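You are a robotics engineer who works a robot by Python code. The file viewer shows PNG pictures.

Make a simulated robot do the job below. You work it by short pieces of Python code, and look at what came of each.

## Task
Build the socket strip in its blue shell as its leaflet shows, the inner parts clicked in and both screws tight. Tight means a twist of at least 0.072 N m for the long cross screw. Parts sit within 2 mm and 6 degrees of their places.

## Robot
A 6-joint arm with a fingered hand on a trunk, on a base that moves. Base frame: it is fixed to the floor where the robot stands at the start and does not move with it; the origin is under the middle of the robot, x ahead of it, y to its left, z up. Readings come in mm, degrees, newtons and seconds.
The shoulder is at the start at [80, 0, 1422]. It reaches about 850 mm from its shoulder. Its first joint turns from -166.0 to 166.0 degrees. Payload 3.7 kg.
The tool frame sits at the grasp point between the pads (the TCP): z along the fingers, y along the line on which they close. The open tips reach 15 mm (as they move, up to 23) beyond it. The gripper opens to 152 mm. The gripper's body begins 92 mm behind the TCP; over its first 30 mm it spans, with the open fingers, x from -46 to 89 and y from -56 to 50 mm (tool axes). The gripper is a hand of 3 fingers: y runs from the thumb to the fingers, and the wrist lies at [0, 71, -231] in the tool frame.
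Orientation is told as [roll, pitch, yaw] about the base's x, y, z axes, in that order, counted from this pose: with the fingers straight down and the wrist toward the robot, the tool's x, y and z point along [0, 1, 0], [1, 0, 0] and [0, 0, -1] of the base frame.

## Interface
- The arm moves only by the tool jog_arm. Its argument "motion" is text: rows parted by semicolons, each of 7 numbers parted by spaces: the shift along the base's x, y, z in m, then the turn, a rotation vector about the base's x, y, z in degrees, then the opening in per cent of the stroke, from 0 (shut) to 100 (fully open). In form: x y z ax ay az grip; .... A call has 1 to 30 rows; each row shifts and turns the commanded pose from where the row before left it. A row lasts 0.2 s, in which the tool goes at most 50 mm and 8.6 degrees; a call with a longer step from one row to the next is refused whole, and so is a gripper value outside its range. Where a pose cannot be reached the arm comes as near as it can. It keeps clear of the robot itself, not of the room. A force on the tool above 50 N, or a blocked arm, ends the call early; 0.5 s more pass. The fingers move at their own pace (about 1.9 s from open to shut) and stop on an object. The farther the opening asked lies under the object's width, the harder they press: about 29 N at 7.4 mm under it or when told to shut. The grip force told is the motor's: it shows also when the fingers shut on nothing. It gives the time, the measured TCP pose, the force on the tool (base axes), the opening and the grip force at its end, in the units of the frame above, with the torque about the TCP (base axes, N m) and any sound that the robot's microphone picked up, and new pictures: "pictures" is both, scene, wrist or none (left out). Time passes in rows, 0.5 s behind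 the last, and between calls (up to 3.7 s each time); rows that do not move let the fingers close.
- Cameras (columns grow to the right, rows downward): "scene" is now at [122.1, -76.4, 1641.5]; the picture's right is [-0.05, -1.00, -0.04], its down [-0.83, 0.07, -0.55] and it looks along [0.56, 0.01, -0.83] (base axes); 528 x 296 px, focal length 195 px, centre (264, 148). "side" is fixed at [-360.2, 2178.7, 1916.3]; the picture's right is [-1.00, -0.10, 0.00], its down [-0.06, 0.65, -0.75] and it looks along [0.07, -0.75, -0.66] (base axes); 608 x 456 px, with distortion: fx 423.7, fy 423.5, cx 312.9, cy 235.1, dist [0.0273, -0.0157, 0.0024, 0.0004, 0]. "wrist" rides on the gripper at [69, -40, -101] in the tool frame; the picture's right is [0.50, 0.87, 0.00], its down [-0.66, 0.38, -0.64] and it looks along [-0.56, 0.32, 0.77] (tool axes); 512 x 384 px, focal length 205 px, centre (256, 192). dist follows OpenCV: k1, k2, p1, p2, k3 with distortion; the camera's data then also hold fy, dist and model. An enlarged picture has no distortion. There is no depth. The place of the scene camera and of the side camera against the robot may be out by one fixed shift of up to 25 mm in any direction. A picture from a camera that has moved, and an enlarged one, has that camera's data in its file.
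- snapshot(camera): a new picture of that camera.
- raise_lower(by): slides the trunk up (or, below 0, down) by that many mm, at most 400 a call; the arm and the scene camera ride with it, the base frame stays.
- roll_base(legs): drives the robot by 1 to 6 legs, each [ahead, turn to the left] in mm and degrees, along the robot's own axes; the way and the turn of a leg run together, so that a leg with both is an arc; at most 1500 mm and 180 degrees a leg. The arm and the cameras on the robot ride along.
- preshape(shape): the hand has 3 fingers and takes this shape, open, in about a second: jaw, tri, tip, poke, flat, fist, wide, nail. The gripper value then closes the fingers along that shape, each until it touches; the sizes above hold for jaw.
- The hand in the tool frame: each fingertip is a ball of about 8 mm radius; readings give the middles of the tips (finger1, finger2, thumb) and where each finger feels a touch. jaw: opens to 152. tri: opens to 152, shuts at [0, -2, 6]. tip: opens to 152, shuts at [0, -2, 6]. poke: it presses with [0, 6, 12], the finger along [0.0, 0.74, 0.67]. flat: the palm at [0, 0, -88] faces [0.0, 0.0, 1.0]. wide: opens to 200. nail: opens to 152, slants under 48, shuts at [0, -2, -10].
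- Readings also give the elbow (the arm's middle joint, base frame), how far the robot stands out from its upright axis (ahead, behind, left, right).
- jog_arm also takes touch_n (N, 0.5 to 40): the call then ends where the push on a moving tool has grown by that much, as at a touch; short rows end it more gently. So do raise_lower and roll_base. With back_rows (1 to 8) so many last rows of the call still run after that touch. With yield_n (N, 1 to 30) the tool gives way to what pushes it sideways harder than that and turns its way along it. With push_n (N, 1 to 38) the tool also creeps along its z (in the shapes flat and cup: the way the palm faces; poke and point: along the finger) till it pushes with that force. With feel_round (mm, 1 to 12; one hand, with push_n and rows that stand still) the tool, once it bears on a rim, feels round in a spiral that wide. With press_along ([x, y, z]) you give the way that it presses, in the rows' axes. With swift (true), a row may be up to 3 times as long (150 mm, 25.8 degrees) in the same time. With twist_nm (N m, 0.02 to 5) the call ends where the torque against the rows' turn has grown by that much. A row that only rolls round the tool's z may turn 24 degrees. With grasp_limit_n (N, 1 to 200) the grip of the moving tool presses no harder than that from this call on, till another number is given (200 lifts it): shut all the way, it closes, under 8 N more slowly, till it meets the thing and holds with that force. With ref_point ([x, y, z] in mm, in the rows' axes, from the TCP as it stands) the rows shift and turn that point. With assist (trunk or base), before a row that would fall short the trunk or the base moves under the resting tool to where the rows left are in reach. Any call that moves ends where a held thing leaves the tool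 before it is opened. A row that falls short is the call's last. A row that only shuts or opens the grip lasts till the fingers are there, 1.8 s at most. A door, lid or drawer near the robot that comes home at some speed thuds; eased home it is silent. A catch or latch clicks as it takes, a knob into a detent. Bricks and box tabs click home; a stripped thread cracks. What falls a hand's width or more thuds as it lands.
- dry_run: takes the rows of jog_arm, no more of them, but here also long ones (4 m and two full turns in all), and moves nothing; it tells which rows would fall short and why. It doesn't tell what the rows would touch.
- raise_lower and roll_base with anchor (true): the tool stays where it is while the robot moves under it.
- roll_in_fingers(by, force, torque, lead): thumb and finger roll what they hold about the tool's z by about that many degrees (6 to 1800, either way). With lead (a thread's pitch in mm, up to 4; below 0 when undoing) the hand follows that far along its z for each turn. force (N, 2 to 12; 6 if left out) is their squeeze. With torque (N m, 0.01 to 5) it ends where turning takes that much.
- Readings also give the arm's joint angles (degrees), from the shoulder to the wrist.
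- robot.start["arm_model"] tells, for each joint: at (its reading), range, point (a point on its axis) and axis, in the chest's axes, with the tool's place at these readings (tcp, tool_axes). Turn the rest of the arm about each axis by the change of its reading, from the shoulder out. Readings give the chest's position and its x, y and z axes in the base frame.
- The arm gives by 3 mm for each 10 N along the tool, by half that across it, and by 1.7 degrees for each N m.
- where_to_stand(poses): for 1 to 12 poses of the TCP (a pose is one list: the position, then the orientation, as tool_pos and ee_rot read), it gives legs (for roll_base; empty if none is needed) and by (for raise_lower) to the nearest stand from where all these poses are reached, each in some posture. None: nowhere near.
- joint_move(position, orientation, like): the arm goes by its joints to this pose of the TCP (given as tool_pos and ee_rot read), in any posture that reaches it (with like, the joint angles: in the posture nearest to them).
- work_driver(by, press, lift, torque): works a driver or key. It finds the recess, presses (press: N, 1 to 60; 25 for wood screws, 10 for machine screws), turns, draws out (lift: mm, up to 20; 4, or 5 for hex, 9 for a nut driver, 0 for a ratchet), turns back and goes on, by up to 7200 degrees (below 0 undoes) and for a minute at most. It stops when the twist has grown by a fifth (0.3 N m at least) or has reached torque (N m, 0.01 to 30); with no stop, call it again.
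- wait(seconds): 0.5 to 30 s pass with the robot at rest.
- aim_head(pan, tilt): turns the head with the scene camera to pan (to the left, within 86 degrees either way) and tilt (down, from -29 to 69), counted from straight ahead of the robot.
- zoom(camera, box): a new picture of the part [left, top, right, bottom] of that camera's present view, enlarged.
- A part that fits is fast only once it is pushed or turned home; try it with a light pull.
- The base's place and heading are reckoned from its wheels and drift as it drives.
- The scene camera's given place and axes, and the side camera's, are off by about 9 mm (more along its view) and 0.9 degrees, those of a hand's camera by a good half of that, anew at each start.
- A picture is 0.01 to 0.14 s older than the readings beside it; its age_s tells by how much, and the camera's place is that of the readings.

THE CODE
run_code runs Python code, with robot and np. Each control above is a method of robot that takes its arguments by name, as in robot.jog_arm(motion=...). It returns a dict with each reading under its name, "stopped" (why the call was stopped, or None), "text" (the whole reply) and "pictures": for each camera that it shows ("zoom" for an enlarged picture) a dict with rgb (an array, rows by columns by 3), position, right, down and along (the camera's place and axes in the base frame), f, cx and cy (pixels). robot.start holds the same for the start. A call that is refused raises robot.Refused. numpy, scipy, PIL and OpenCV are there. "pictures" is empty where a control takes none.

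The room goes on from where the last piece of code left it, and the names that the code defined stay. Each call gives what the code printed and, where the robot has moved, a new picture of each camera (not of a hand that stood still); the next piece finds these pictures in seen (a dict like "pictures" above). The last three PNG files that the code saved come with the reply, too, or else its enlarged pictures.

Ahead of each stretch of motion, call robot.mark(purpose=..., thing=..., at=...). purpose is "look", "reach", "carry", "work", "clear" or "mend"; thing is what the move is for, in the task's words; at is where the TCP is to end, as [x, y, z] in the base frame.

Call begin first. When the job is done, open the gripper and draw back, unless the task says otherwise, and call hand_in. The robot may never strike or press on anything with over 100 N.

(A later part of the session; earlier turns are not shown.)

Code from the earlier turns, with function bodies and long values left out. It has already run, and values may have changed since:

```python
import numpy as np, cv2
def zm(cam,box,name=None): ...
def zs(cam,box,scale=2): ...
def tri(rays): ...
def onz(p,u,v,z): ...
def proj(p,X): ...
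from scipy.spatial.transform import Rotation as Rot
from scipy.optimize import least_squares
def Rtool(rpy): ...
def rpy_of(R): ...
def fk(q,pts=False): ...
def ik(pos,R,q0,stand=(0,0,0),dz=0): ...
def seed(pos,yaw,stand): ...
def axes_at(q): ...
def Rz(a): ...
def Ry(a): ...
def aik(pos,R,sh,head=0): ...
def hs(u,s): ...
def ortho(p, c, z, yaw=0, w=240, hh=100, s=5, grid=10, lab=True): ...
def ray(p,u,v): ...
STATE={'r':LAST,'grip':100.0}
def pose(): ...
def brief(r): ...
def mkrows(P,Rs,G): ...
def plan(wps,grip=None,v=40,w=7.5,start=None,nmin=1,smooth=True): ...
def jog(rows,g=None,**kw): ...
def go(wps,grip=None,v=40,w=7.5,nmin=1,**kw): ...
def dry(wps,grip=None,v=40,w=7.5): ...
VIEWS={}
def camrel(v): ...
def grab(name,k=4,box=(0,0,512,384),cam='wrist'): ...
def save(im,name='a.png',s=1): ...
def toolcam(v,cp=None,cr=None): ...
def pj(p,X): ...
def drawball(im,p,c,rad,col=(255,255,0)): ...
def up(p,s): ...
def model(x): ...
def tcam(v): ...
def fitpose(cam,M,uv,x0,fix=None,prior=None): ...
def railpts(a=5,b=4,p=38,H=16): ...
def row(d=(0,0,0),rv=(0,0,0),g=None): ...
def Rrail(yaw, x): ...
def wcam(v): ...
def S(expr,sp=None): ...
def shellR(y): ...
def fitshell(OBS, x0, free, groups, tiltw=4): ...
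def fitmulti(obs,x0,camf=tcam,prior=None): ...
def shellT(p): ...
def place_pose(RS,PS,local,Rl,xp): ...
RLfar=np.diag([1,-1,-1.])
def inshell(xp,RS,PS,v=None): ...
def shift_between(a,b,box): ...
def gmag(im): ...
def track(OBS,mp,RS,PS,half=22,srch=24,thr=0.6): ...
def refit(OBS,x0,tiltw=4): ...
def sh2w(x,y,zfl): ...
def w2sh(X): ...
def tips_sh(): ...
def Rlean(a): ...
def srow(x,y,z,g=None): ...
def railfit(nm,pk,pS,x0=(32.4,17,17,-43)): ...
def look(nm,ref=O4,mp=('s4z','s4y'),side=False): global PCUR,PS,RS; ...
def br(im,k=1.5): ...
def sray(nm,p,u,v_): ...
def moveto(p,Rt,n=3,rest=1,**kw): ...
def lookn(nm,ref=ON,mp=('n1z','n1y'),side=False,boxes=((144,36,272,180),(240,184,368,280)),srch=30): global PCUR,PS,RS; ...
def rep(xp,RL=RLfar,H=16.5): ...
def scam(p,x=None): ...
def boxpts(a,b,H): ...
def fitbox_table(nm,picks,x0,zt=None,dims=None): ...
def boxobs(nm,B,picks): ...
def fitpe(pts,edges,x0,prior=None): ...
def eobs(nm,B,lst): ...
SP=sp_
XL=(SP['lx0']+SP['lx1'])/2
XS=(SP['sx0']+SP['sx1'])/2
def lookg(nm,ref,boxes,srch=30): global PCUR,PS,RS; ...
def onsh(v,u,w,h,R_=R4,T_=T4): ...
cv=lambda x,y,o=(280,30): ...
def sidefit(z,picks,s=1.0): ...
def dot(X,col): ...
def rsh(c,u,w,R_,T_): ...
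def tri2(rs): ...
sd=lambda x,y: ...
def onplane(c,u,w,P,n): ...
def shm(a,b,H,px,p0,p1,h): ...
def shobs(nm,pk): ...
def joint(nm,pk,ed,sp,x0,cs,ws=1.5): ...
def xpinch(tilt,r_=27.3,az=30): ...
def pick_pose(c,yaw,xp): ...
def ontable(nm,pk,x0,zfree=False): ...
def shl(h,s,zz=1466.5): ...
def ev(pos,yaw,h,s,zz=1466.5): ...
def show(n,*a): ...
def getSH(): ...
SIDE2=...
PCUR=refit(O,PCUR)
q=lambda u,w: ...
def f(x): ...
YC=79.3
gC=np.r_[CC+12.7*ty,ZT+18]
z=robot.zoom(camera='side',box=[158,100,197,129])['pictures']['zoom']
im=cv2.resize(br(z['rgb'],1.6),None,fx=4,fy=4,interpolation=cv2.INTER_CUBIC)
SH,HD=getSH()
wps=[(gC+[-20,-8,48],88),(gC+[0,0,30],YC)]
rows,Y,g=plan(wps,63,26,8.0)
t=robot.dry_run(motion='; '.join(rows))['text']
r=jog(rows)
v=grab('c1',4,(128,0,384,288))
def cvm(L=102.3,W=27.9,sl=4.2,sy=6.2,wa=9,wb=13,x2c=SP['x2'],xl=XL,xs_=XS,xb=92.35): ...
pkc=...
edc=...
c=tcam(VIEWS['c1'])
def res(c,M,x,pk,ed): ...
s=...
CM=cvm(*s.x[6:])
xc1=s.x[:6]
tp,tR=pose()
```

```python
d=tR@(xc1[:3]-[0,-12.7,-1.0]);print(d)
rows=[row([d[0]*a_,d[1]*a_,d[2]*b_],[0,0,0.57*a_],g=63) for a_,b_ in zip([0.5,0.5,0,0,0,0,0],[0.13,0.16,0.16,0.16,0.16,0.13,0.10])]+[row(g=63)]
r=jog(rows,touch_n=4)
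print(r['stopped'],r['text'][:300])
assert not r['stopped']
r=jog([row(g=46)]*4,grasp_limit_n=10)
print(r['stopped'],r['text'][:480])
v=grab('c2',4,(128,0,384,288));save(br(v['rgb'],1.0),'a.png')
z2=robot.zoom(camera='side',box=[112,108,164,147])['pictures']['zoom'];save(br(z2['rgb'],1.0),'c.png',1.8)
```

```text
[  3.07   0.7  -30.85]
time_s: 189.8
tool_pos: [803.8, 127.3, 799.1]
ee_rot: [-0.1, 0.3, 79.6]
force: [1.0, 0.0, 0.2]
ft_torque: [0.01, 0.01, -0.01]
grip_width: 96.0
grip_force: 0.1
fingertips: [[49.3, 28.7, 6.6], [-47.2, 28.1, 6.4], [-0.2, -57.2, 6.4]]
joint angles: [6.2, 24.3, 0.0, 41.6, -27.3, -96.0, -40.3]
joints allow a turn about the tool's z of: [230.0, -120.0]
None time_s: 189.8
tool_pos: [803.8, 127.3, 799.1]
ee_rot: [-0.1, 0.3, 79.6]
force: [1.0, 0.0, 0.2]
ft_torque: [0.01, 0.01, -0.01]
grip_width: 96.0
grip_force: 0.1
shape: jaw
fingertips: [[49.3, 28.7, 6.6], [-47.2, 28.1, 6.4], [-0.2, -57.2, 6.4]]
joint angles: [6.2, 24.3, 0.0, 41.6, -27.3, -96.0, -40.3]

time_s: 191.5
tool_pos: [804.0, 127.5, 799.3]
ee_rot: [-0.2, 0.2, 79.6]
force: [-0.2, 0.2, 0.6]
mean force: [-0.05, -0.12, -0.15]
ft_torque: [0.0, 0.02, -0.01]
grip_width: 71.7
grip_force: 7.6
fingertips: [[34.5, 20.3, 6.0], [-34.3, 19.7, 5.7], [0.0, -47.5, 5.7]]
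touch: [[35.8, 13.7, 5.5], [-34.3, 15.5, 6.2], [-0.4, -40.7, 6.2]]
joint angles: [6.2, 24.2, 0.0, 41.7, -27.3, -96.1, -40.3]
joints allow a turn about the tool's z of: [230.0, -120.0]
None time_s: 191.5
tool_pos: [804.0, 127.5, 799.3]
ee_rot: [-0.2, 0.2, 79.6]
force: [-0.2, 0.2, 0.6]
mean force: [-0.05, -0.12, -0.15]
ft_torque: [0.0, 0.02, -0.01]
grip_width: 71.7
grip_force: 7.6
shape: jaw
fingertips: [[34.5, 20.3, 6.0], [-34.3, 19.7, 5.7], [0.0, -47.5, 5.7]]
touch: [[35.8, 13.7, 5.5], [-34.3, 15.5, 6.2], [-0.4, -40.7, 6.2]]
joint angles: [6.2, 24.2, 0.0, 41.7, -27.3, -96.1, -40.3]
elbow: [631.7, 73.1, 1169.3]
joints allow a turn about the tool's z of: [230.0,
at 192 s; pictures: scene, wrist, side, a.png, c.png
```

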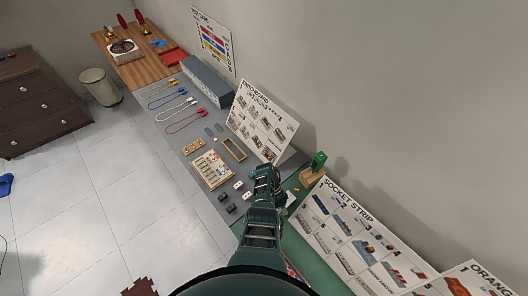

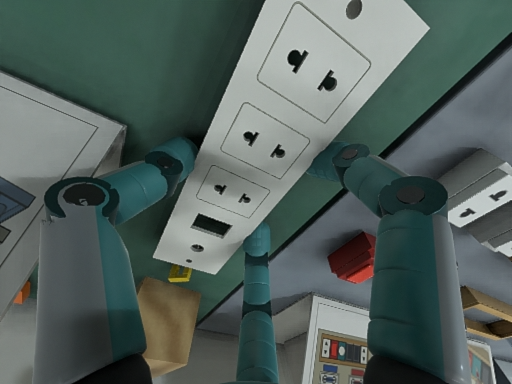

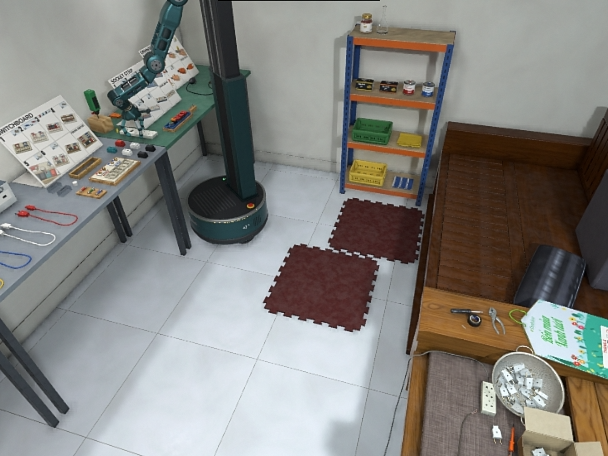

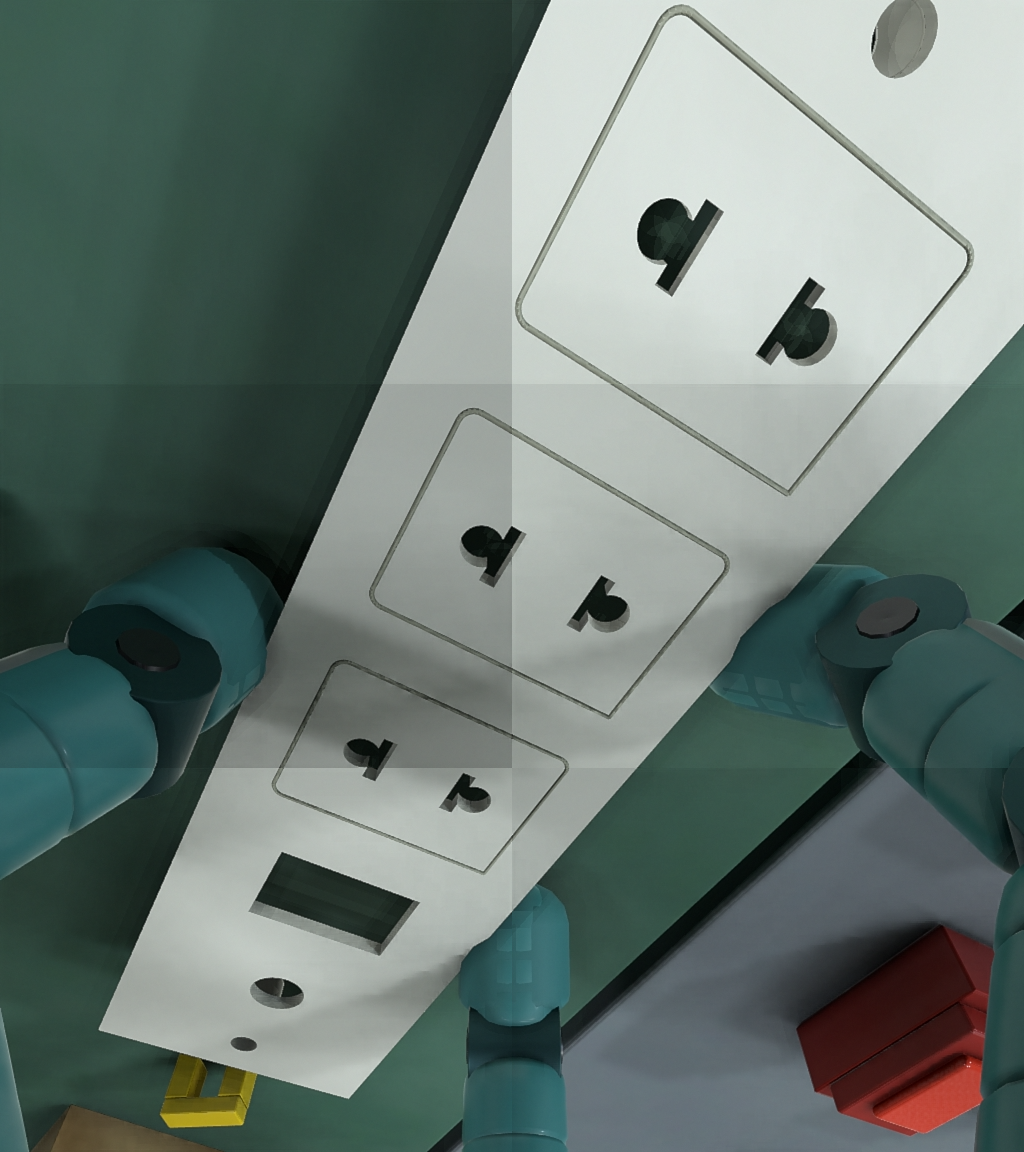

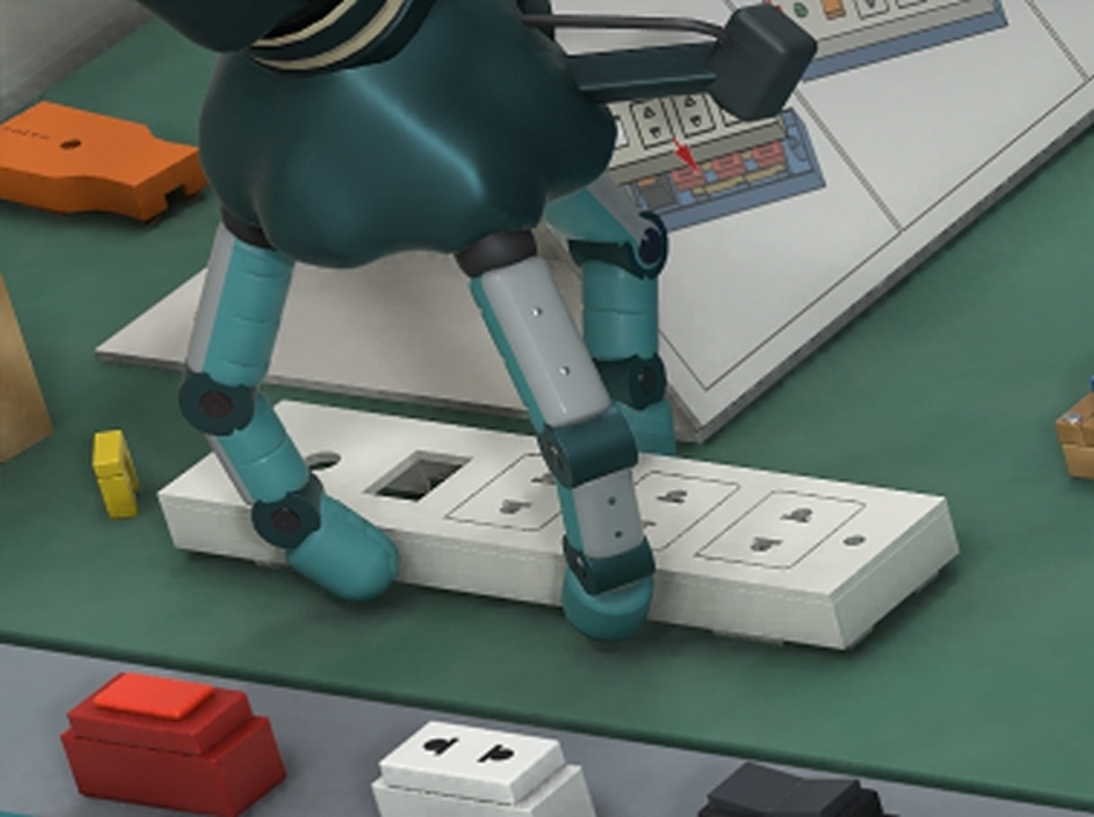

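```python
pkc2={'--':(98,1029),'-+':(349,1098),'h+':(904,37),'h-':(244,1044),'lamp':(277,993),'w+-':(282,852),'w++':(419,902),'w-+':(380,955),'w--':(248,911),'s3+-':(723,211),'s3--':(671,296),'s3++':(809,277),'s3-+':(755,354),'s2+-':(526,534),'s2--':(493,587),'s2++':(602,574),'s2-+':(567,625),'s1+-':(398,742),'s1--':(375,781),'s1++':(463,773),'s1-+':(439,807)}
edc2=[('--','+-',550,0),('--','+-',379,384),('-+','++',1023,325),('-+','++',840,533),('-+','++',636,768)]
s=least_squares(lambda x:res(tcam(VIEWS['c2']),CM,x,pkc2,edc2),[0,-12,-1,0,0,0],loss='soft_l1',f_scale=1.5);xcv=s.x;print(xcv,np.abs(s.fun).mean())
tp,tR=pose()
wps=[(tp+[0,0,18],80),((780,128,848),98),((745,85,866),132)]
rows,Y,g=plan(wps,46,22,7.0)
print([round(aik(y[:3],Rtool(y[3:]),SH,HD)[1]) for y in Y])
for y in Y:
    Rr=Rtool(y[3:]);C=np.array([y[:3]+Rr@(CM[k]+xcv[:3]) for k in('--','-+','++','+-')]);print(y.round(0)[[0,1,2,5]],C[:,:2].round(0).tolist())
t=robot.dry_run(motion='; '.join(rows))['text'];print(len(rows),t[:100])
```

```text
[ -0.59 -12.81  -1.2   -0.34  -0.08  -0.33] 0.5189302370869019
[18, 15, 12, 10, 10, 11, 14, 17, 20, 23, 25]
[804. 127. 799.  80.] [[898.0, 69.0], [908.0, 124.0], [707.0, 161.0], [697.0, 106.0]]
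[804. 128. 809.  80.] [[898.0, 69.0], [908.0, 124.0], [707.0, 160.0], [697.0, 105.0]]
[799. 128. 824.  84.] [[897.0, 76.0], [903.0, 132.0], [699.0, 154.0], [693.0, 98.0]]
[790. 128. 835.  90.] [[893.0, 88.0], [893.0, 144.0], [689.0, 142.0], [689.0, 86.0]]
[782. 128. 846.  97.] [[889.0, 99.0], [882.0, 155.0], [679.0, 131.0], [686.0, 75.0]]
[775. 122. 851. 103.] [[884.0, 105.0], [871.0, 160.0], [672.0, 113.0], [685.0, 59.0]]
[768. 113. 854. 110.] [[879.0, 109.0], [860.0, 162.0], [667.0, 94.0], [686.0, 41.0]]
[762. 105. 858. 116.] [[872.0, 114.0], [847.0, 164.0], [663.0, 74.0], [688.0, 24.0]]
[755.  97. 861. 122.] [[864.0, 118.0], [834.0, 165.0], [661.0, 56.0], [691.0, 8.0]]
[748.  89. 864. 129.] [[854.0, 122.0], [819.0, 165.0], [660.0, 37.0], [695.0, -6.0]]
[745.  85. 866. 132.] [[849.0, 123.0], [811.0, 165.0], [659.0, 28.0], [697.0, -13.0]]
10 every row is in reach
fingertips at the last pose, as now bent (base frame): [[707.0, 77.0, 860.0],
at 192 s; pictures: scene, wrist, side
```

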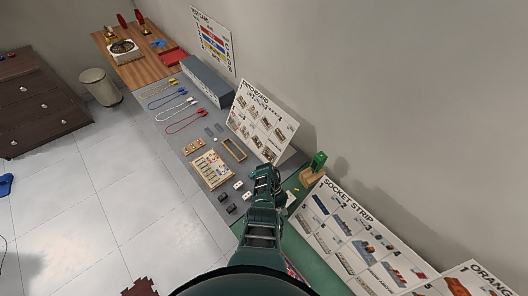

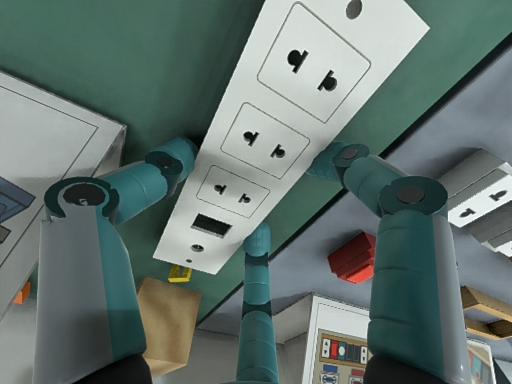

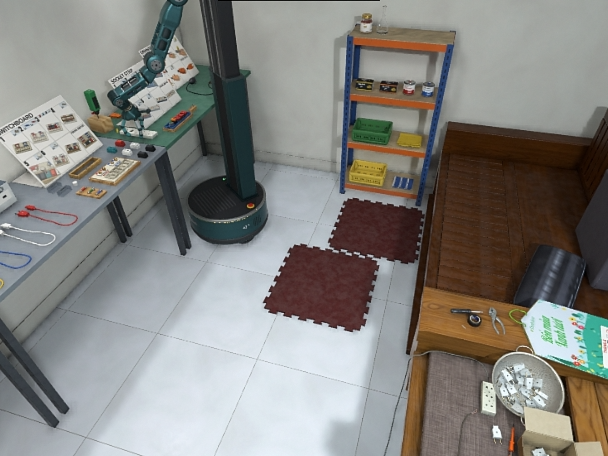

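```python
robot.mark(purpose='carry',thing='cover',at=[618,-46,821])
r=jog(rows);print(r['stopped'],r['text'][:100])
assert not r['stopped']
r=robot.roll_base(legs=[[-125,0]]);STATE['r']=r
print(r['stopped'],r['text'][:420]);SH,HD=getSH();print(SH,HD)
v=grab('c3',4,(128,0,384,288));save(br(v['rgb'],1.0),'a.png')
```

```text
time_s: 194.0
tool_pos: [745.0, 85.3, 865.7]
ee_rot: [0.3, 0.0, 132.3]
force: [0.1, 0.8, -0.2]
ft_torque: [0.02, 0.01, -0.01]
grip_width: 71.8
grip_force: 8.6
fingertips: [[34.5, 20.3, 6.0], [-34.3, 19.7, 5.7], [0.0, -47.5, 5.7]]
touch: [[34.6, 15.2, 5.4], [-35.5, 15.3, 6.7], [0.8, -41.2, 6.3]]
joint angles: [2.3, -5.2, 0.0, 97.2, -39.9, -89.3, -94.2]
joints allow a turn about the tool's z of: [40.0, -60.0]
None time_s: 194.0
tool_pos: [745.0, 85.3, 865.7]
ee_rot: [0.3, 0.0, 132.3]
force: [0.1, 0.8, -0.2]
ft_to
None time_s: 195.9
tool_pos: [651.2, 5.8, 865.9]
ee_rot: [0.3, -0.1, 132.3]
force: [-0.1, 0.3, -0.1]
ft_torque: [-0.01, 0.04, 0.01]
grip_width: 71.8
grip_force: 8.6
shape: jaw
fingertips: [[35.0, 20.1, 5.3], [-35.2, 21.0, 5.0], [0.0, -47.5, 5.7]]
touch: [[35.2, 15.1, 4.4], [-35.6, 14.6, 5.1], [-0.2, -40.8, 6.0]]
joint angles: [2.4, -5.3, 0.0, 97.3, -39.9, -89.4, -94.2]
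elbow: [397.3, -108.2, 1120.2]
trunk travel left (dow
[ 394.77 -108.9  1465.2 ] 41.2
at 196 s; pictures: scene, wrist, side, a.png
```

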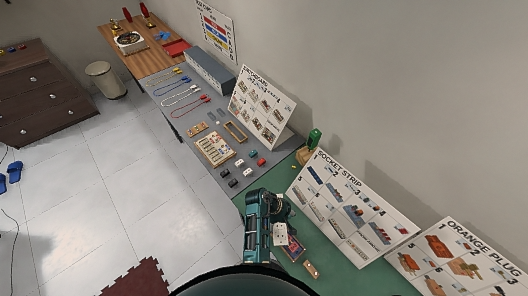

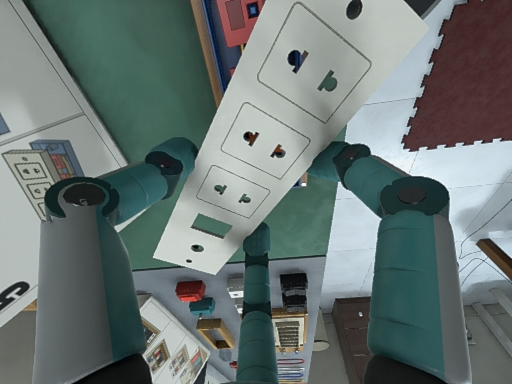

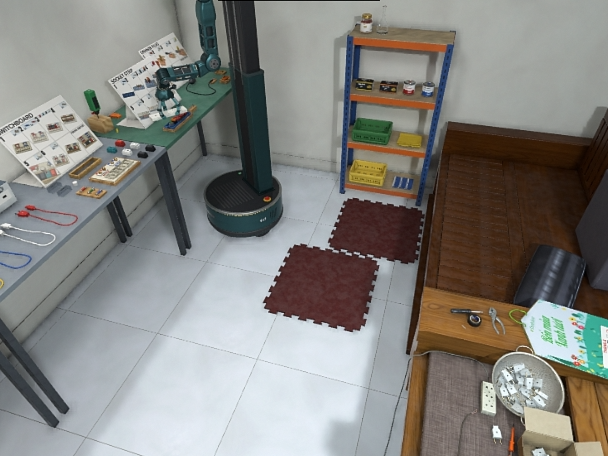

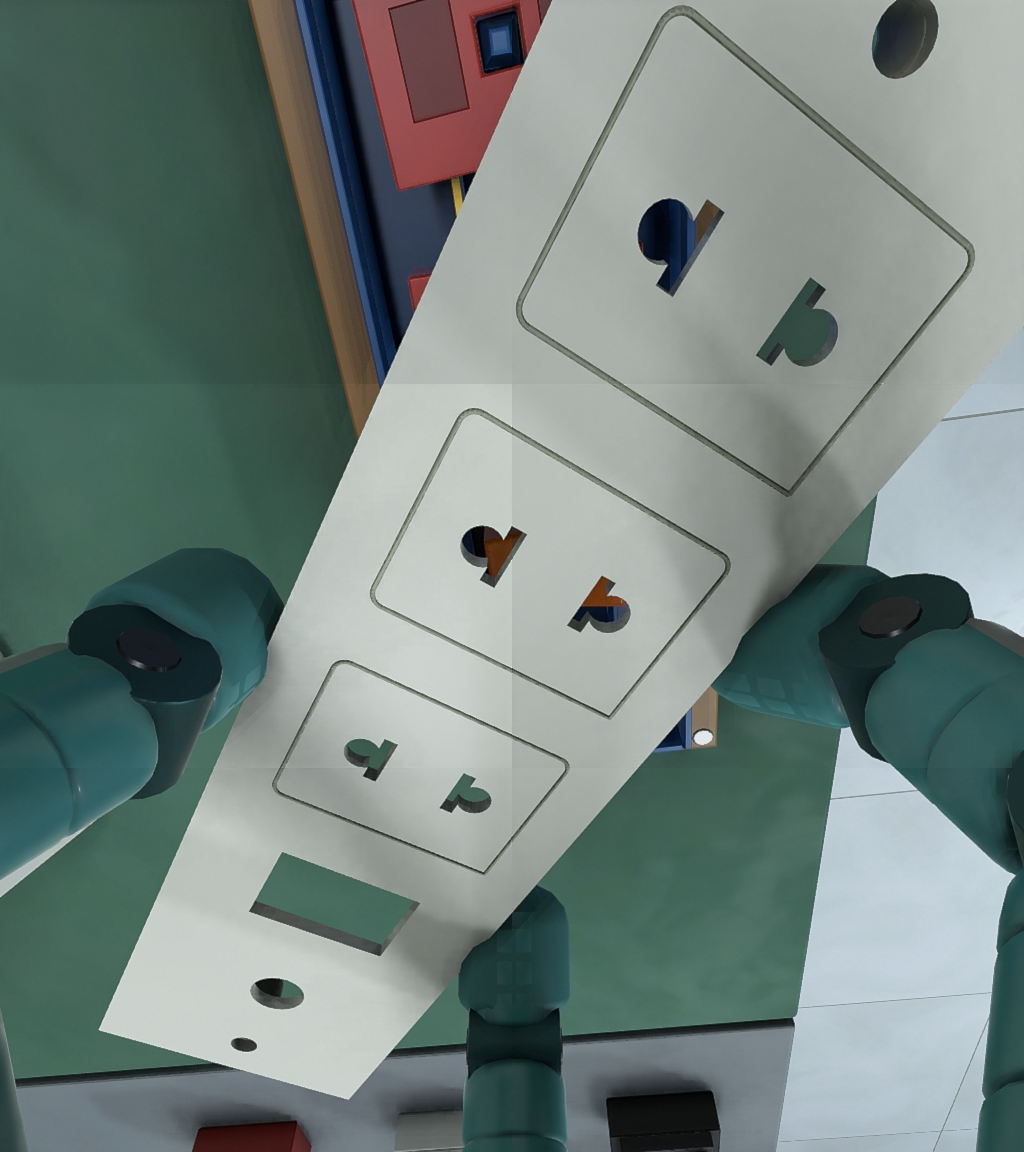

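```python
c=wcam(VIEWS['c3'])
pts=[('x2,0,zp',(499,41)),('x2-38+12.9,17.9,zf+24.4',(409,277)),('-L,-W,0',(690,748)),('-nx,-ny,nz',(703,737))]
eds=[('-L,W,0','L,W,0',296,0),('-L,W,0','L,W,0',380,384),('-L,W,0','-L,-W,0',654,753)]
def f(x):
    R_,T_=shellT(np.r_[x,0,0]);e=[]
    for ex,uv in pts: e+=list(pj(c,R_@S(ex)+T_)-uv)
    for A_,B_,u,v_ in eds:
        a,b=pj(c,np.array([S(A_),S(B_)])@R_.T+T_);t=(b-a)/np.linalg.norm(b-a);e.append(t[0]*(v_-a[1])-t[1]*(u-a[0]))
    return np.r_[e,(x[2]-806.2)*1.0]
s=least_squares(f,PCUR[:4],loss='soft_l1',f_scale=1.5);print(s.x,s.fun.round(1),PCUR)
PCUR=np.r_[s.x,0,0];RS,PS=shellT(PCUR)
HC=16.0
p,Rt=place_pose(RS,PS,[0,0,HC+12],RLfar,xcv);print(p,rpy_of(Rt),aik(p,Rt,SH,HD))
wps=[(p+[0,0,27],rpy_of(Rt)),(p,rpy_of(Rt))]
rows,Y,g=plan(wps,46,13,7.0)
print(Y[:,[0,1,2,5]].round(0))
t=robot.dry_run(motion='; '.join(rows+[row([0,0,-13])]))['text'];print(len(rows),t[:100])
```

```text
[631.55 -45.88 806.1  -10.14] [ 1.5 -0.1 -0.9  0.3  0.1  0.6 -0.1 -0.5  0.6 -0.2  0.6 -0.1] [630.72 -48.8  806.21  -9.92   0.     0.05]
[618.85 -44.14 832.83] [  0.08   0.34 169.53] (array([  14.17,  -19.83,    0.  ,  102.27,  -29.85,  -52.51, -130.46]), np.float64(41.5414267347343))
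[[651.   6. 866. 132.]
 [648.   1. 865. 136.]
 [643.  -7. 864. 142.]
 [637. -16. 863. 148.]
 [632. -25. 862. 155.]
 [626. -33. 861. 161.]
 [621. -41. 859. 167.]
 [619. -44. 851. 169.]
 [619. -44. 839. 170.]
 [619. -44. 833. 170.]]
9 every row is in reach
fingertips at the last pose, as now bent (base frame): [[592.0, -76.0, 815.0],
at 196 s; pictures: scene, wrist, side
```

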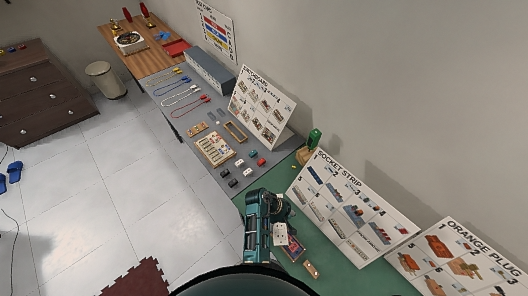

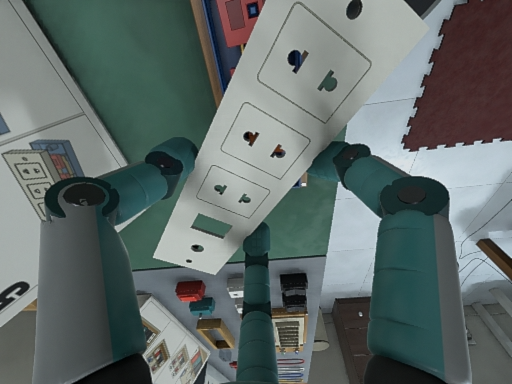

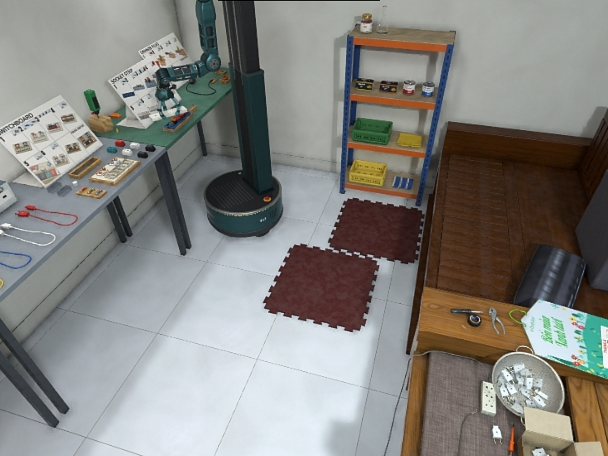

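```python
robot.mark(purpose='carry',thing='cover',at=list(p-[0,0,12]))
r=jog(rows);print(r['stopped'],r['text'][:420])
v=grab('c4',4,(128,0,512,288));save(br(v['rgb'],1.0),'a.png')
z=robot.zoom(camera='side',box=[158,100,197,129])['pictures']['zoom'];save(br(z['rgb'],1.1),'b.png',1.8)
v=grab('c4s',15,(250,195,320,274),cam='scene');save(br(v['rgb'],1.0),'c.png')
```

```text
time_s: 198.2
tool_pos: [618.5, -45.2, 833.4]
ee_rot: [-0.1, 0.3, 169.3]
force: [0.6, 0.0, -0.9]
ft_torque: [0.0, 0.04, -0.02]
grip_width: 72.0
grip_force: 8.4
fingertips: [[35.0, 20.2, 5.3], [-35.1, 20.5, 5.7], [0.0, -47.5, 5.7]]
touch: [[34.4, 14.7, 6.4], [-36.2, 14.7, 6.4], [-0.4, -40.6, 6.1]]
joint angles: [14.2, -20.1, 0.0, 102.5, -29.7, -52.3, -130.3]
joints allow a turn about the tool's z of: [100.0, -20.0]
None time_s: 198.2
tool_pos: [618.5, -45.2, 833.4]
ee_rot: [-0.1, 0.3, 169.3]
force: [0.6, 0.0, -0.9]
ft_torque: [0.0, 0.04, -0.02]
grip_width: 72.0
grip_force: 8.4
shape: jaw
fingertips: [[35.0, 20.2, 5.3], [-35.1, 20.5, 5.7], [0.0, -47.5, 5.7]]
touch: [[34.4, 14.7, 6.4], [-36.2, 14.7, 6.4], [-0.4, -40.6, 6.1]]
joint angles: [14.2, -20.1, 0.0, 102.5, -29.7, -52.3, -130.3]
elbow: [321.3, -147.5, 1135.4]
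joints allow a tur
at 198 s; pictures: scene, wrist, side, a.png, b.png, c.png
```

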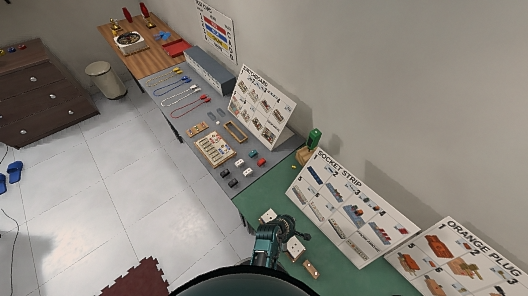

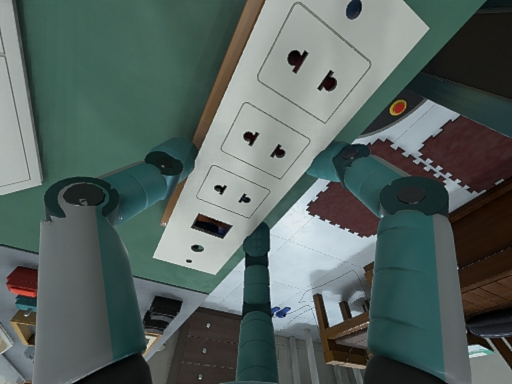

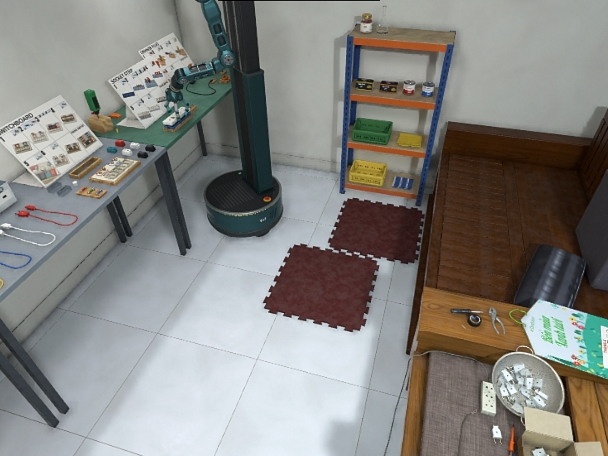

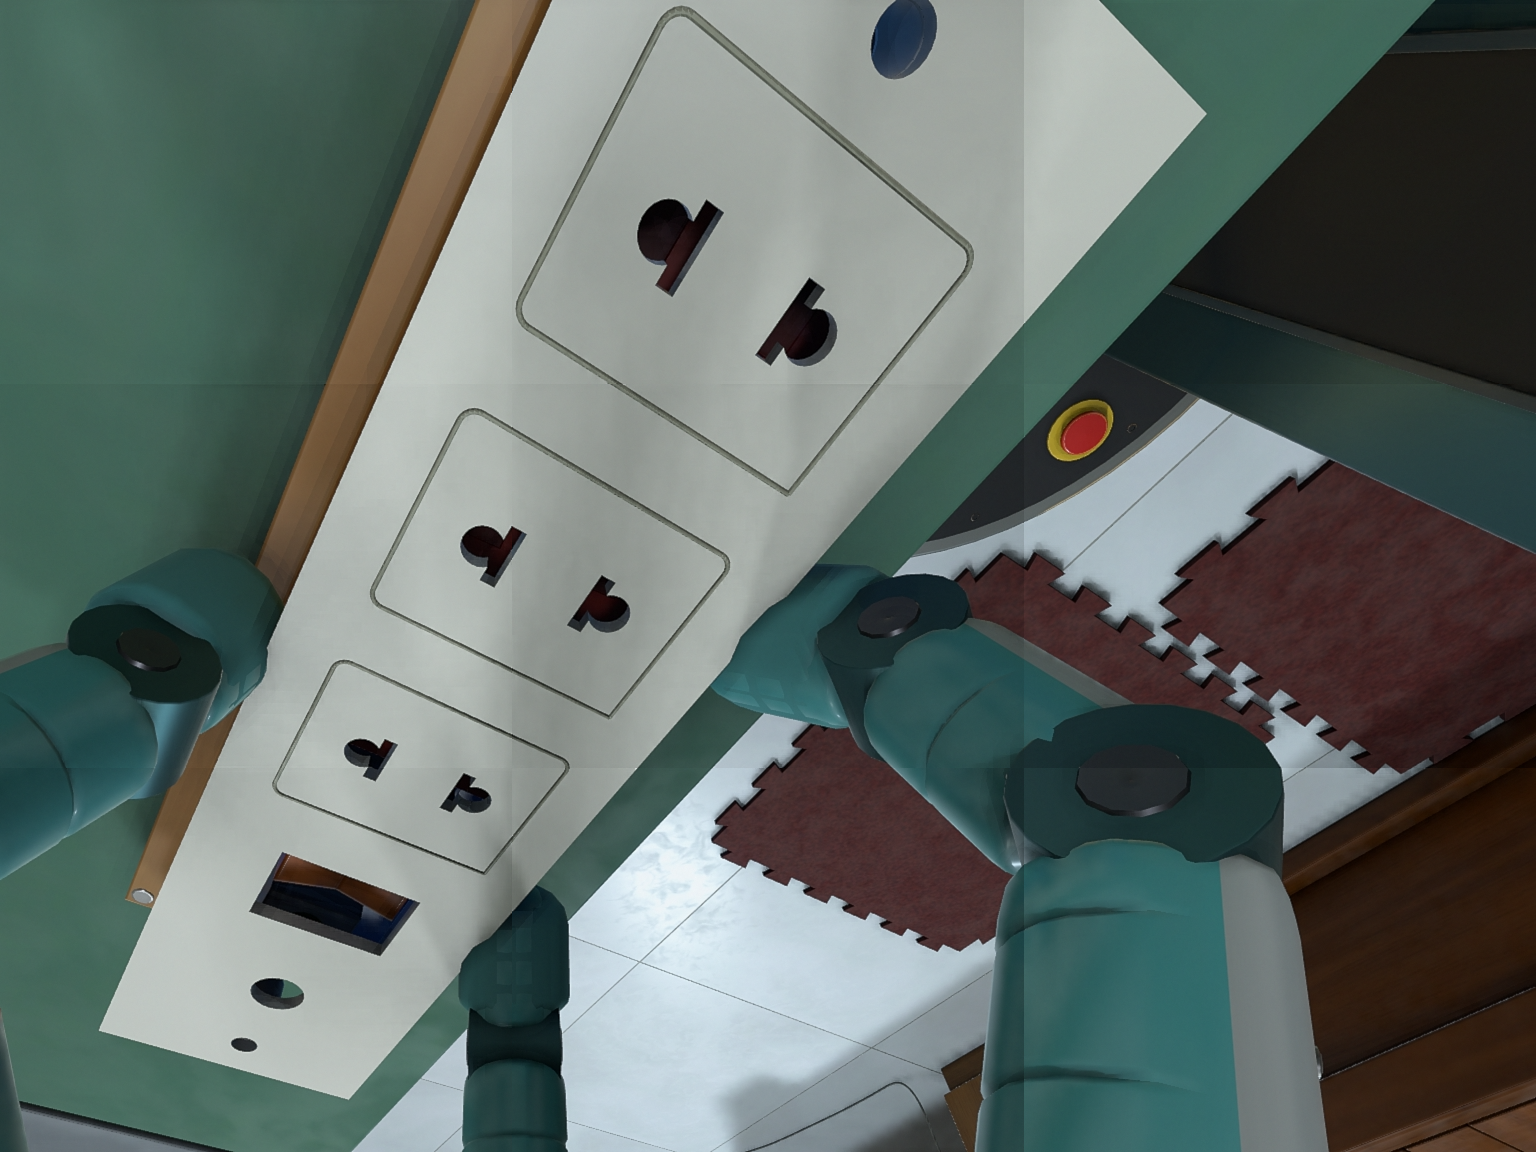

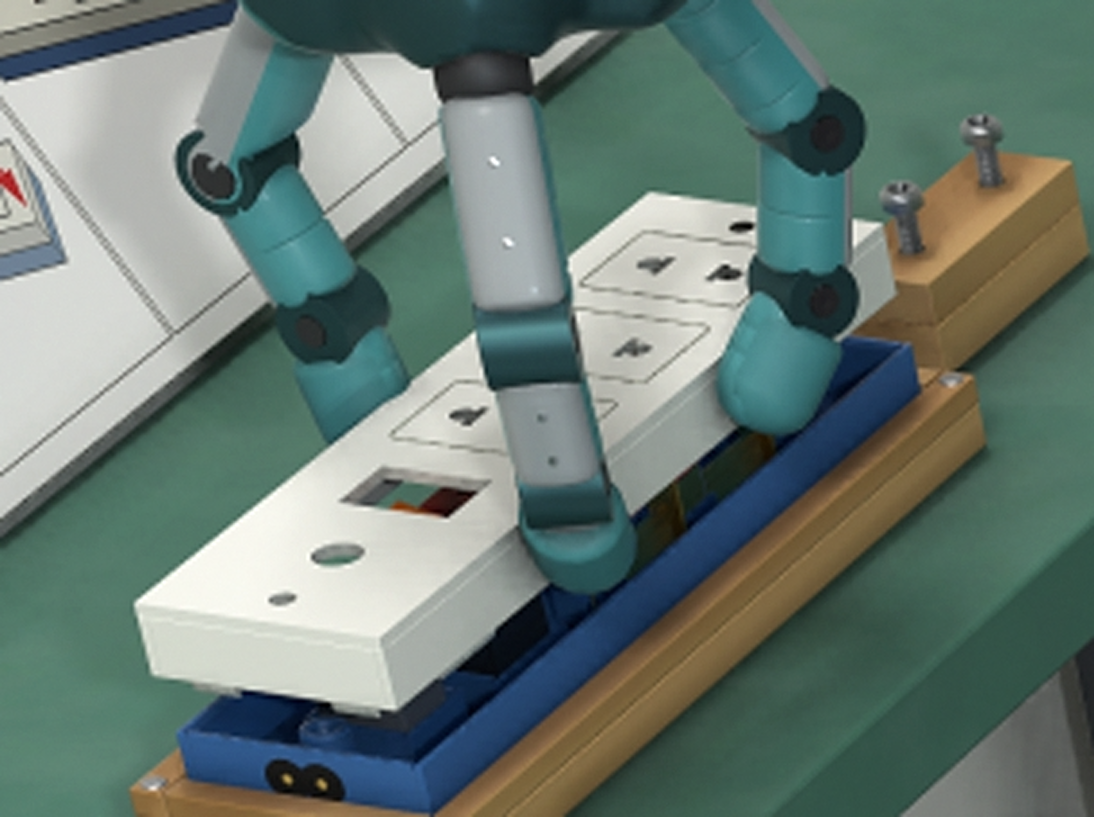

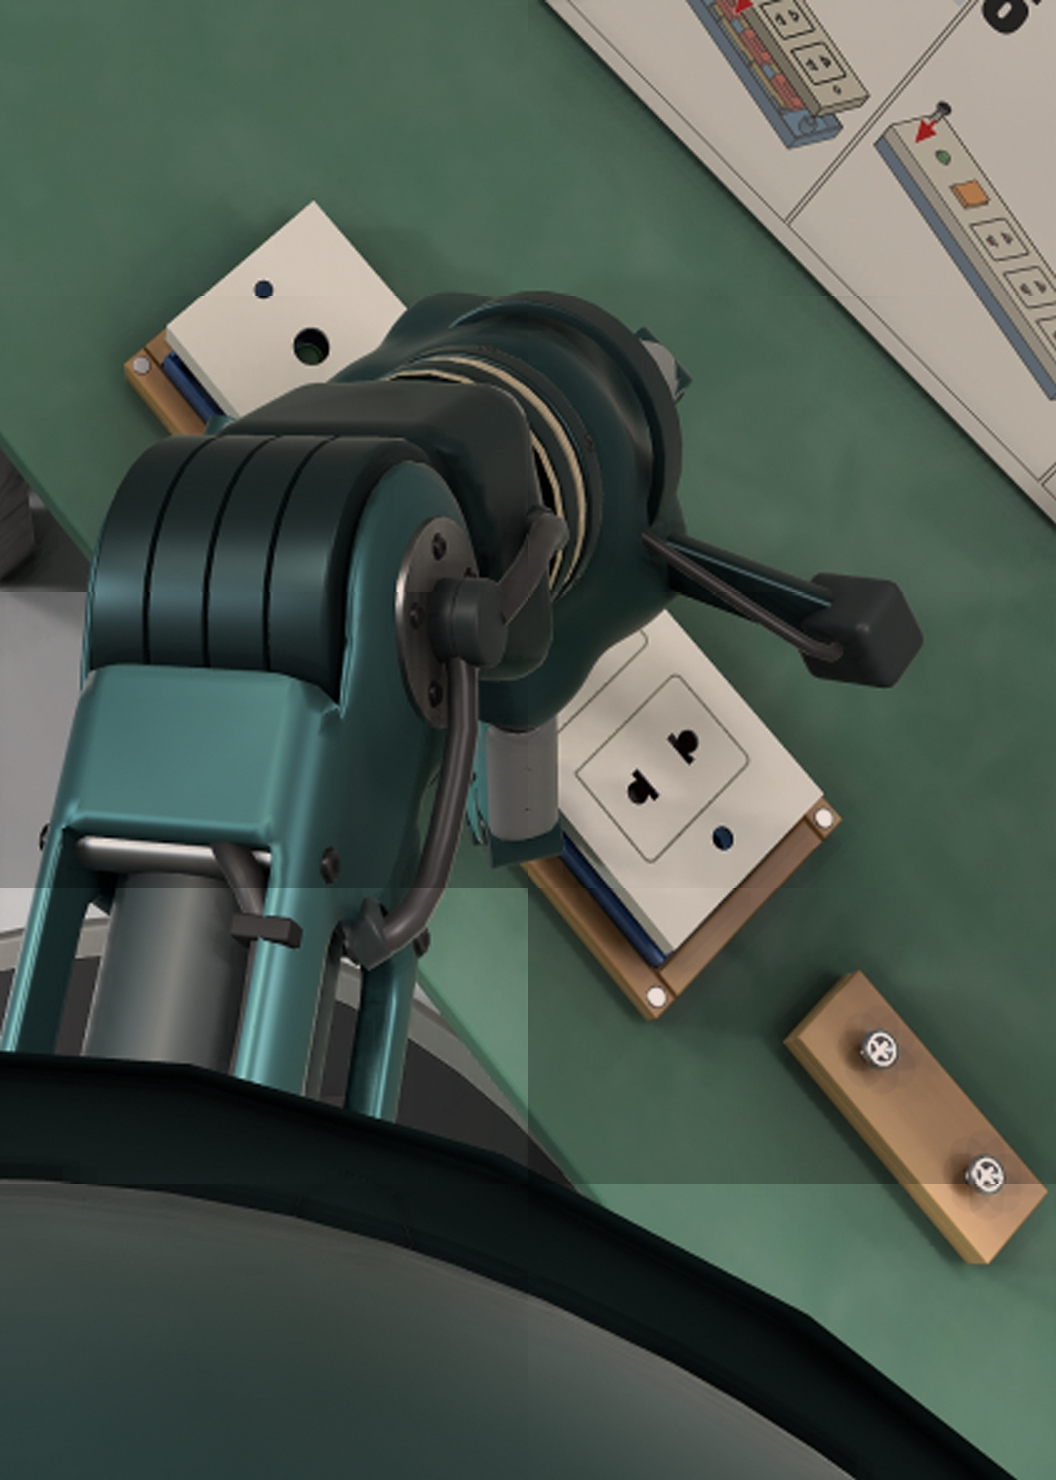

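```python
def bundle(views,x0,free_hc=True,verbose=True):
    """views: list of (camera dict, scale, shell picks, nail picks, cover picks). Unknown: cover pose in the shell, frame offset, HC, cameras"""
    n=len(views)
    def cam(z,x):
        c=dict(z);Rr=Rot.from_rotvec(x[:3],degrees=True).as_matrix()
        P0=np.array(z['position']);
        for k in('right','down','along'): c[k]=Rr@np.array(z[k])
        c['position']=PS+Rr@(P0-PS)+x[3:6];return c
    def f(x):
        Rc=Rot.from_rotvec(x[3:6],degrees=True).as_matrix()@RLfar;e=[]
        for i,(z,s_,sp,npk,cp) in enumerate(views):
            c=cam(z,x[10+6*i:16+6*i]);P=lambda X,uv:list((pj(c,RS@X+PS)+0.5)*s_-0.5-uv)
            for ex,uv in sp: e+=P(S(ex),uv)
            for ex,uv in npk: e+=P(Rz(x[8])@S(ex)+[x[6],x[7],0],uv)
            for k,uv in cp.items():
                M=CM[k].copy()
                if k[0]=='b': M[2]=x[9]
                e+=P(Rc@M+x[:3],uv)
        pr=[(x[9]-HC)*(0.5 if free_hc else 50),x[6],x[7],x[8]*3]
        for i in range(n): pr+=list(x[10+6*i:13+6*i]/1.2)+list(x[13+6*i:16+6*i]/40)
        return np.r_[e,pr]
    s=least_squares(f,np.r_[x0,0,0,0,HC,np.zeros(6*n)],loss='soft_l1',f_scale=1.5)
    J=s.jac;sd=np.sqrt(np.diag(np.linalg.inv(J.T@J)))*1.2
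    print('cover',s.x[:6],'+-',sd[:6],'frame',s.x[6:9],'HC',s.x[9]);
    if verbose: print(s.fun.round(1));print(s.x[10:])
    return s.x
SIDE3=[('-L,W,0',(178,735)),('-L,-W,0',(421,766)),('L,-W,0',(912,345))]
NS=[('-nx,ny,nz',(155,784)),('nx,-ny,nz',(951,380))]
vs=(z,1.8,SIDE3,NS,{'--':(134,603),'-+':(382,637),'+-':(649,192),'++':(884,224),'b--':(150,676),'b-+':(393,709),'b++':(894,293),'h-':(283,599),'h+':(741,227),'lamp':(337,554)})
NC=[('-nx,-ny,nz',(141,366)),('nx,-ny,nz',(656,996)),('nx,ny,nz',(824,818))]
vc=(VIEWS['c4s'],1.0,[],NC,{'--':(314,200),'-+':(168,327),'++':(677,946),'+-':(825,794),'h-':(263,289),'h+':(723,838),'lamp':(311,347)})
xb1=bundle([vs,vc],[0,0,28,0,0,0])
l,Rl=rep(xcv,H=HC)
c=wcam(VIEWS['c4']);print('wrist nail',onsh(VIEWS['c4'],142,897,SP['nz']-SP['zf'],RS,PS),SP['nx'],SP['ny'])
im=br(VIEWS['c4s']['rgb'],1.8)
save(np.concatenate([cv2.resize(im[300:420,110:230],None,fx=4,fy=4,interpolation=cv2.INTER_CUBIC),cv2.resize(im[900:1020,600:720],None,fx=4,fy=4,interpolation=cv2.INTER_CUBIC)],1),'a.png')
```

```text
cover [ 0.66  2.34 27.48  0.48  0.11 -0.4 ] +- [0.75 0.51 0.38 0.43 0.12 0.13] frame [1.39 1.07 0.02] HC 15.603152302936632
[ 0.1 -1.1  0.   0.3 -0.3  0.  -0.5  0.9  0.8 -0.  -0.4 -0.3 -3.2  0.8 -0.8  0.6 -2.5 -0.3  1.5 -1.8  2.7  0.5  1.4 -0.1 -1.   0.1  0.3 -0.   0.8
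 -0.1 -0.4 -0.2  0.4  0.9  0.1 -0.9 -0.2  0.3 -0.6 -0.6 -1.7  3.1 -0.6 -1.4  0.8  0.2  0.6 -0.7  1.7  0.5 -0.2  1.4  1.1  0.1 -0.3 -0.5  0.3 -0.5
  0.1  0.2 -0.3 -0.8  0.8  0.8 -0.   0.4]
[ -0.31  -0.63   0.41 -19.92   4.59   7.97  -0.35  -0.92   0.98  30.65  -1.41  16.32]
part [ 1.16 -0.16 28.57] turn [-0.04  0.18 -0.23] foot [ 1.11 -0.17 25.05]
wrist nail [-106.55   31.69] 107.2143592101359 32.93794720518673
at 198 s; pictures: a.png
```

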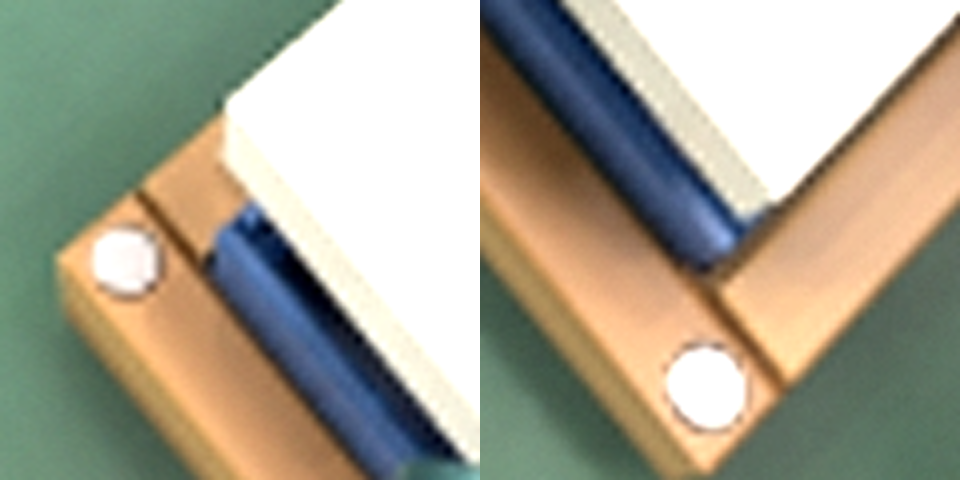

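```python
v=grab('c4w',12,(182,200,240,250));save(br(v['rgb'],3.0),'a.png')
vc=(VIEWS['c4s'],1.0,[('-L,-W,0',(164.4,358.6)),('L,-W,0',(661.4,963.4))],NC,{'--':(314,200),'-+':(166.2,325.4),'++':(675.5,950),'+-':(825,794),'h-':(263,289),'h+':(723,838),'lamp':(311,347),'b-+':(165.6,340.4),'b++':(666.4,954.6)})
xb1=bundle([vs,vc],[0,0,28,0,0,0])
c=wcam(v)
for e in ['XS-8,0,zf+30','XS-8,12,zf+33.2','XS-8,-12,zf+33.2','XS+8,0,zf+30']: print(e,pj(c,RS@S(e)+PS).round(0))
```

```text
cover [-0.88  1.32 28.09  0.2   0.2  -0.38] +- [0.35 0.34 0.32 0.5  0.13 0.11] frame [0.31 0.33 0.02] HC 15.617118051089083
[ 0.  -2.3 -0.1  0.2 -0.7 -1.2 -0.4  2.2  0.9  1.2 -0.3 -0.3 -3.2  0.8 -0.6  0.6 -2.4 -0.3  1.6 -1.7  2.7  0.5  1.5 -0.1 -1.   0.   0.4 -0.   0.8
 -0.2 -0.9 -0.1 -0.4  0.4 -0.  -0.3  1.1  1.2  0.3 -0.7 -0.9 -0.3  0.5  0.7 -0.3 -0.  -1.2 -0.7  0.2 -0.1  0.2  0.   1.2  0.4  0.7 -0.4 -0.3  0.1
 -0.2  0.3  0.3  0.  -0.1 -0.3  0.4 -0.5  0.2  0.2 -0.7 -0.6  0.8  0.8  0.   0.4]
[ -0.16  -0.39   0.44 -20.86   6.63   8.83  -0.9   -0.69   0.9   30.11   0.18  16.37]
XS-8,0,zf+30 [331. 269.]
XS-8,12,zf+33.2 [141. 244.]
XS-8,-12,zf+33.2 [494. 367.]
XS+8,0,zf+30 [425. 117.]
at 198 s; pictures: a.png
```

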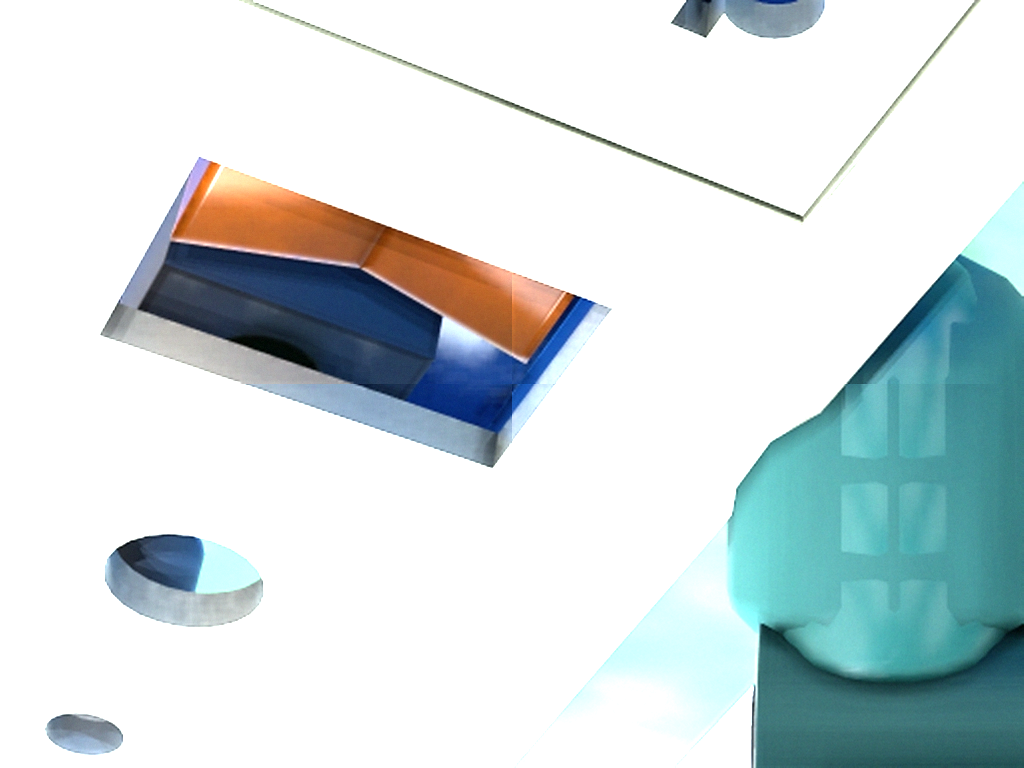

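```python
HC=15.6
tp,tR=pose();cc=tp+tR@xcv[:3]
rv=RS@np.array([0,-0.15,0.38]);Rr=Rot.from_rotvec(rv,degrees=True).as_matrix()
d=cc+Rr@(tp-cc)-tp+RS@[0.65,-1.33,0]
robot.mark(purpose='work',thing='cover',at=list(tp+d-[0,0,12.5]))
r=jog([row(d*0.6+[0,0,-1.0],rv*0.6),row(d*0.4+[0,0,-1.5],rv*0.4)]+[row([0,0,-1.5])]*8+[row()],touch_n=2.5)
print(r['stopped'],r['text'][:420])
z=robot.zoom(camera='side',box=[158,100,197,129])['pictures']['zoom'];save(br(z['rgb'],1.1),'b.png',1.8)
v=grab('c5w',12,(182,200,240,250));save(br(v['rgb'],1.3),'a.png')
```

```text
time_s: 200.0
tool_pos: [616.1, -47.1, 828.4]
ee_rot: [-0.3, 0.5, 169.8]
force: [-0.2, 0.6, 1.0]
ft_torque: [0.05, -0.02, -0.02]
grip_width: 72.2
grip_force: 7.4
fingertips: [[36.5, 20.5, 5.9], [-35.0, 20.1, 4.7], [0.0, -47.5, 5.7]]
touch: [[36.4, 15.0, 5.8], [-36.1, 15.2, 4.9], [0.4, -41.6, 5.6]]
joint angles: [14.4, -20.4, 0.0, 101.5, -29.9, -50.7, -130.1]
joints allow a turn about the tool's z of: [100.0, -10.0]
stopped in row 6: the force on the tool changed by as much as was asked; the commanded pose now lies on the row's line, as far along as the tool got
stopped in row 6: the force on the tool changed by as much as was asked; the commanded pose now lies on the row's line, as far along as the tool got time_s: 200.0
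tool_pos: [616.1, -47.1, 828.4]
ee_rot: [-0.3, 0.5, 169.8]
force: [-0.2, 0.6, 1.0]
ft_torque: [0.05, -0.02, -0.02]
grip_width: 72.2
grip_force: 7.4
shape: jaw
fingertips: [[36.5, 20.5, 5.9], [-35.0, 20.1, 4.7], [0.0, -47.5, 5.7]]
touch: [[36.4, 15.0, 5.8], [-36.1, 15.2, 4.9], [0.4, -41.6, 5.6]]
joint angles: [14.4, -20.4, 0.0, 101.5, -29.9, -50.7, -130.1]
elbow: [317.8, -147.5, 1132.6]
joints allow a tu
at 200 s; pictures: scene, wrist, side, b.png, a.png
```

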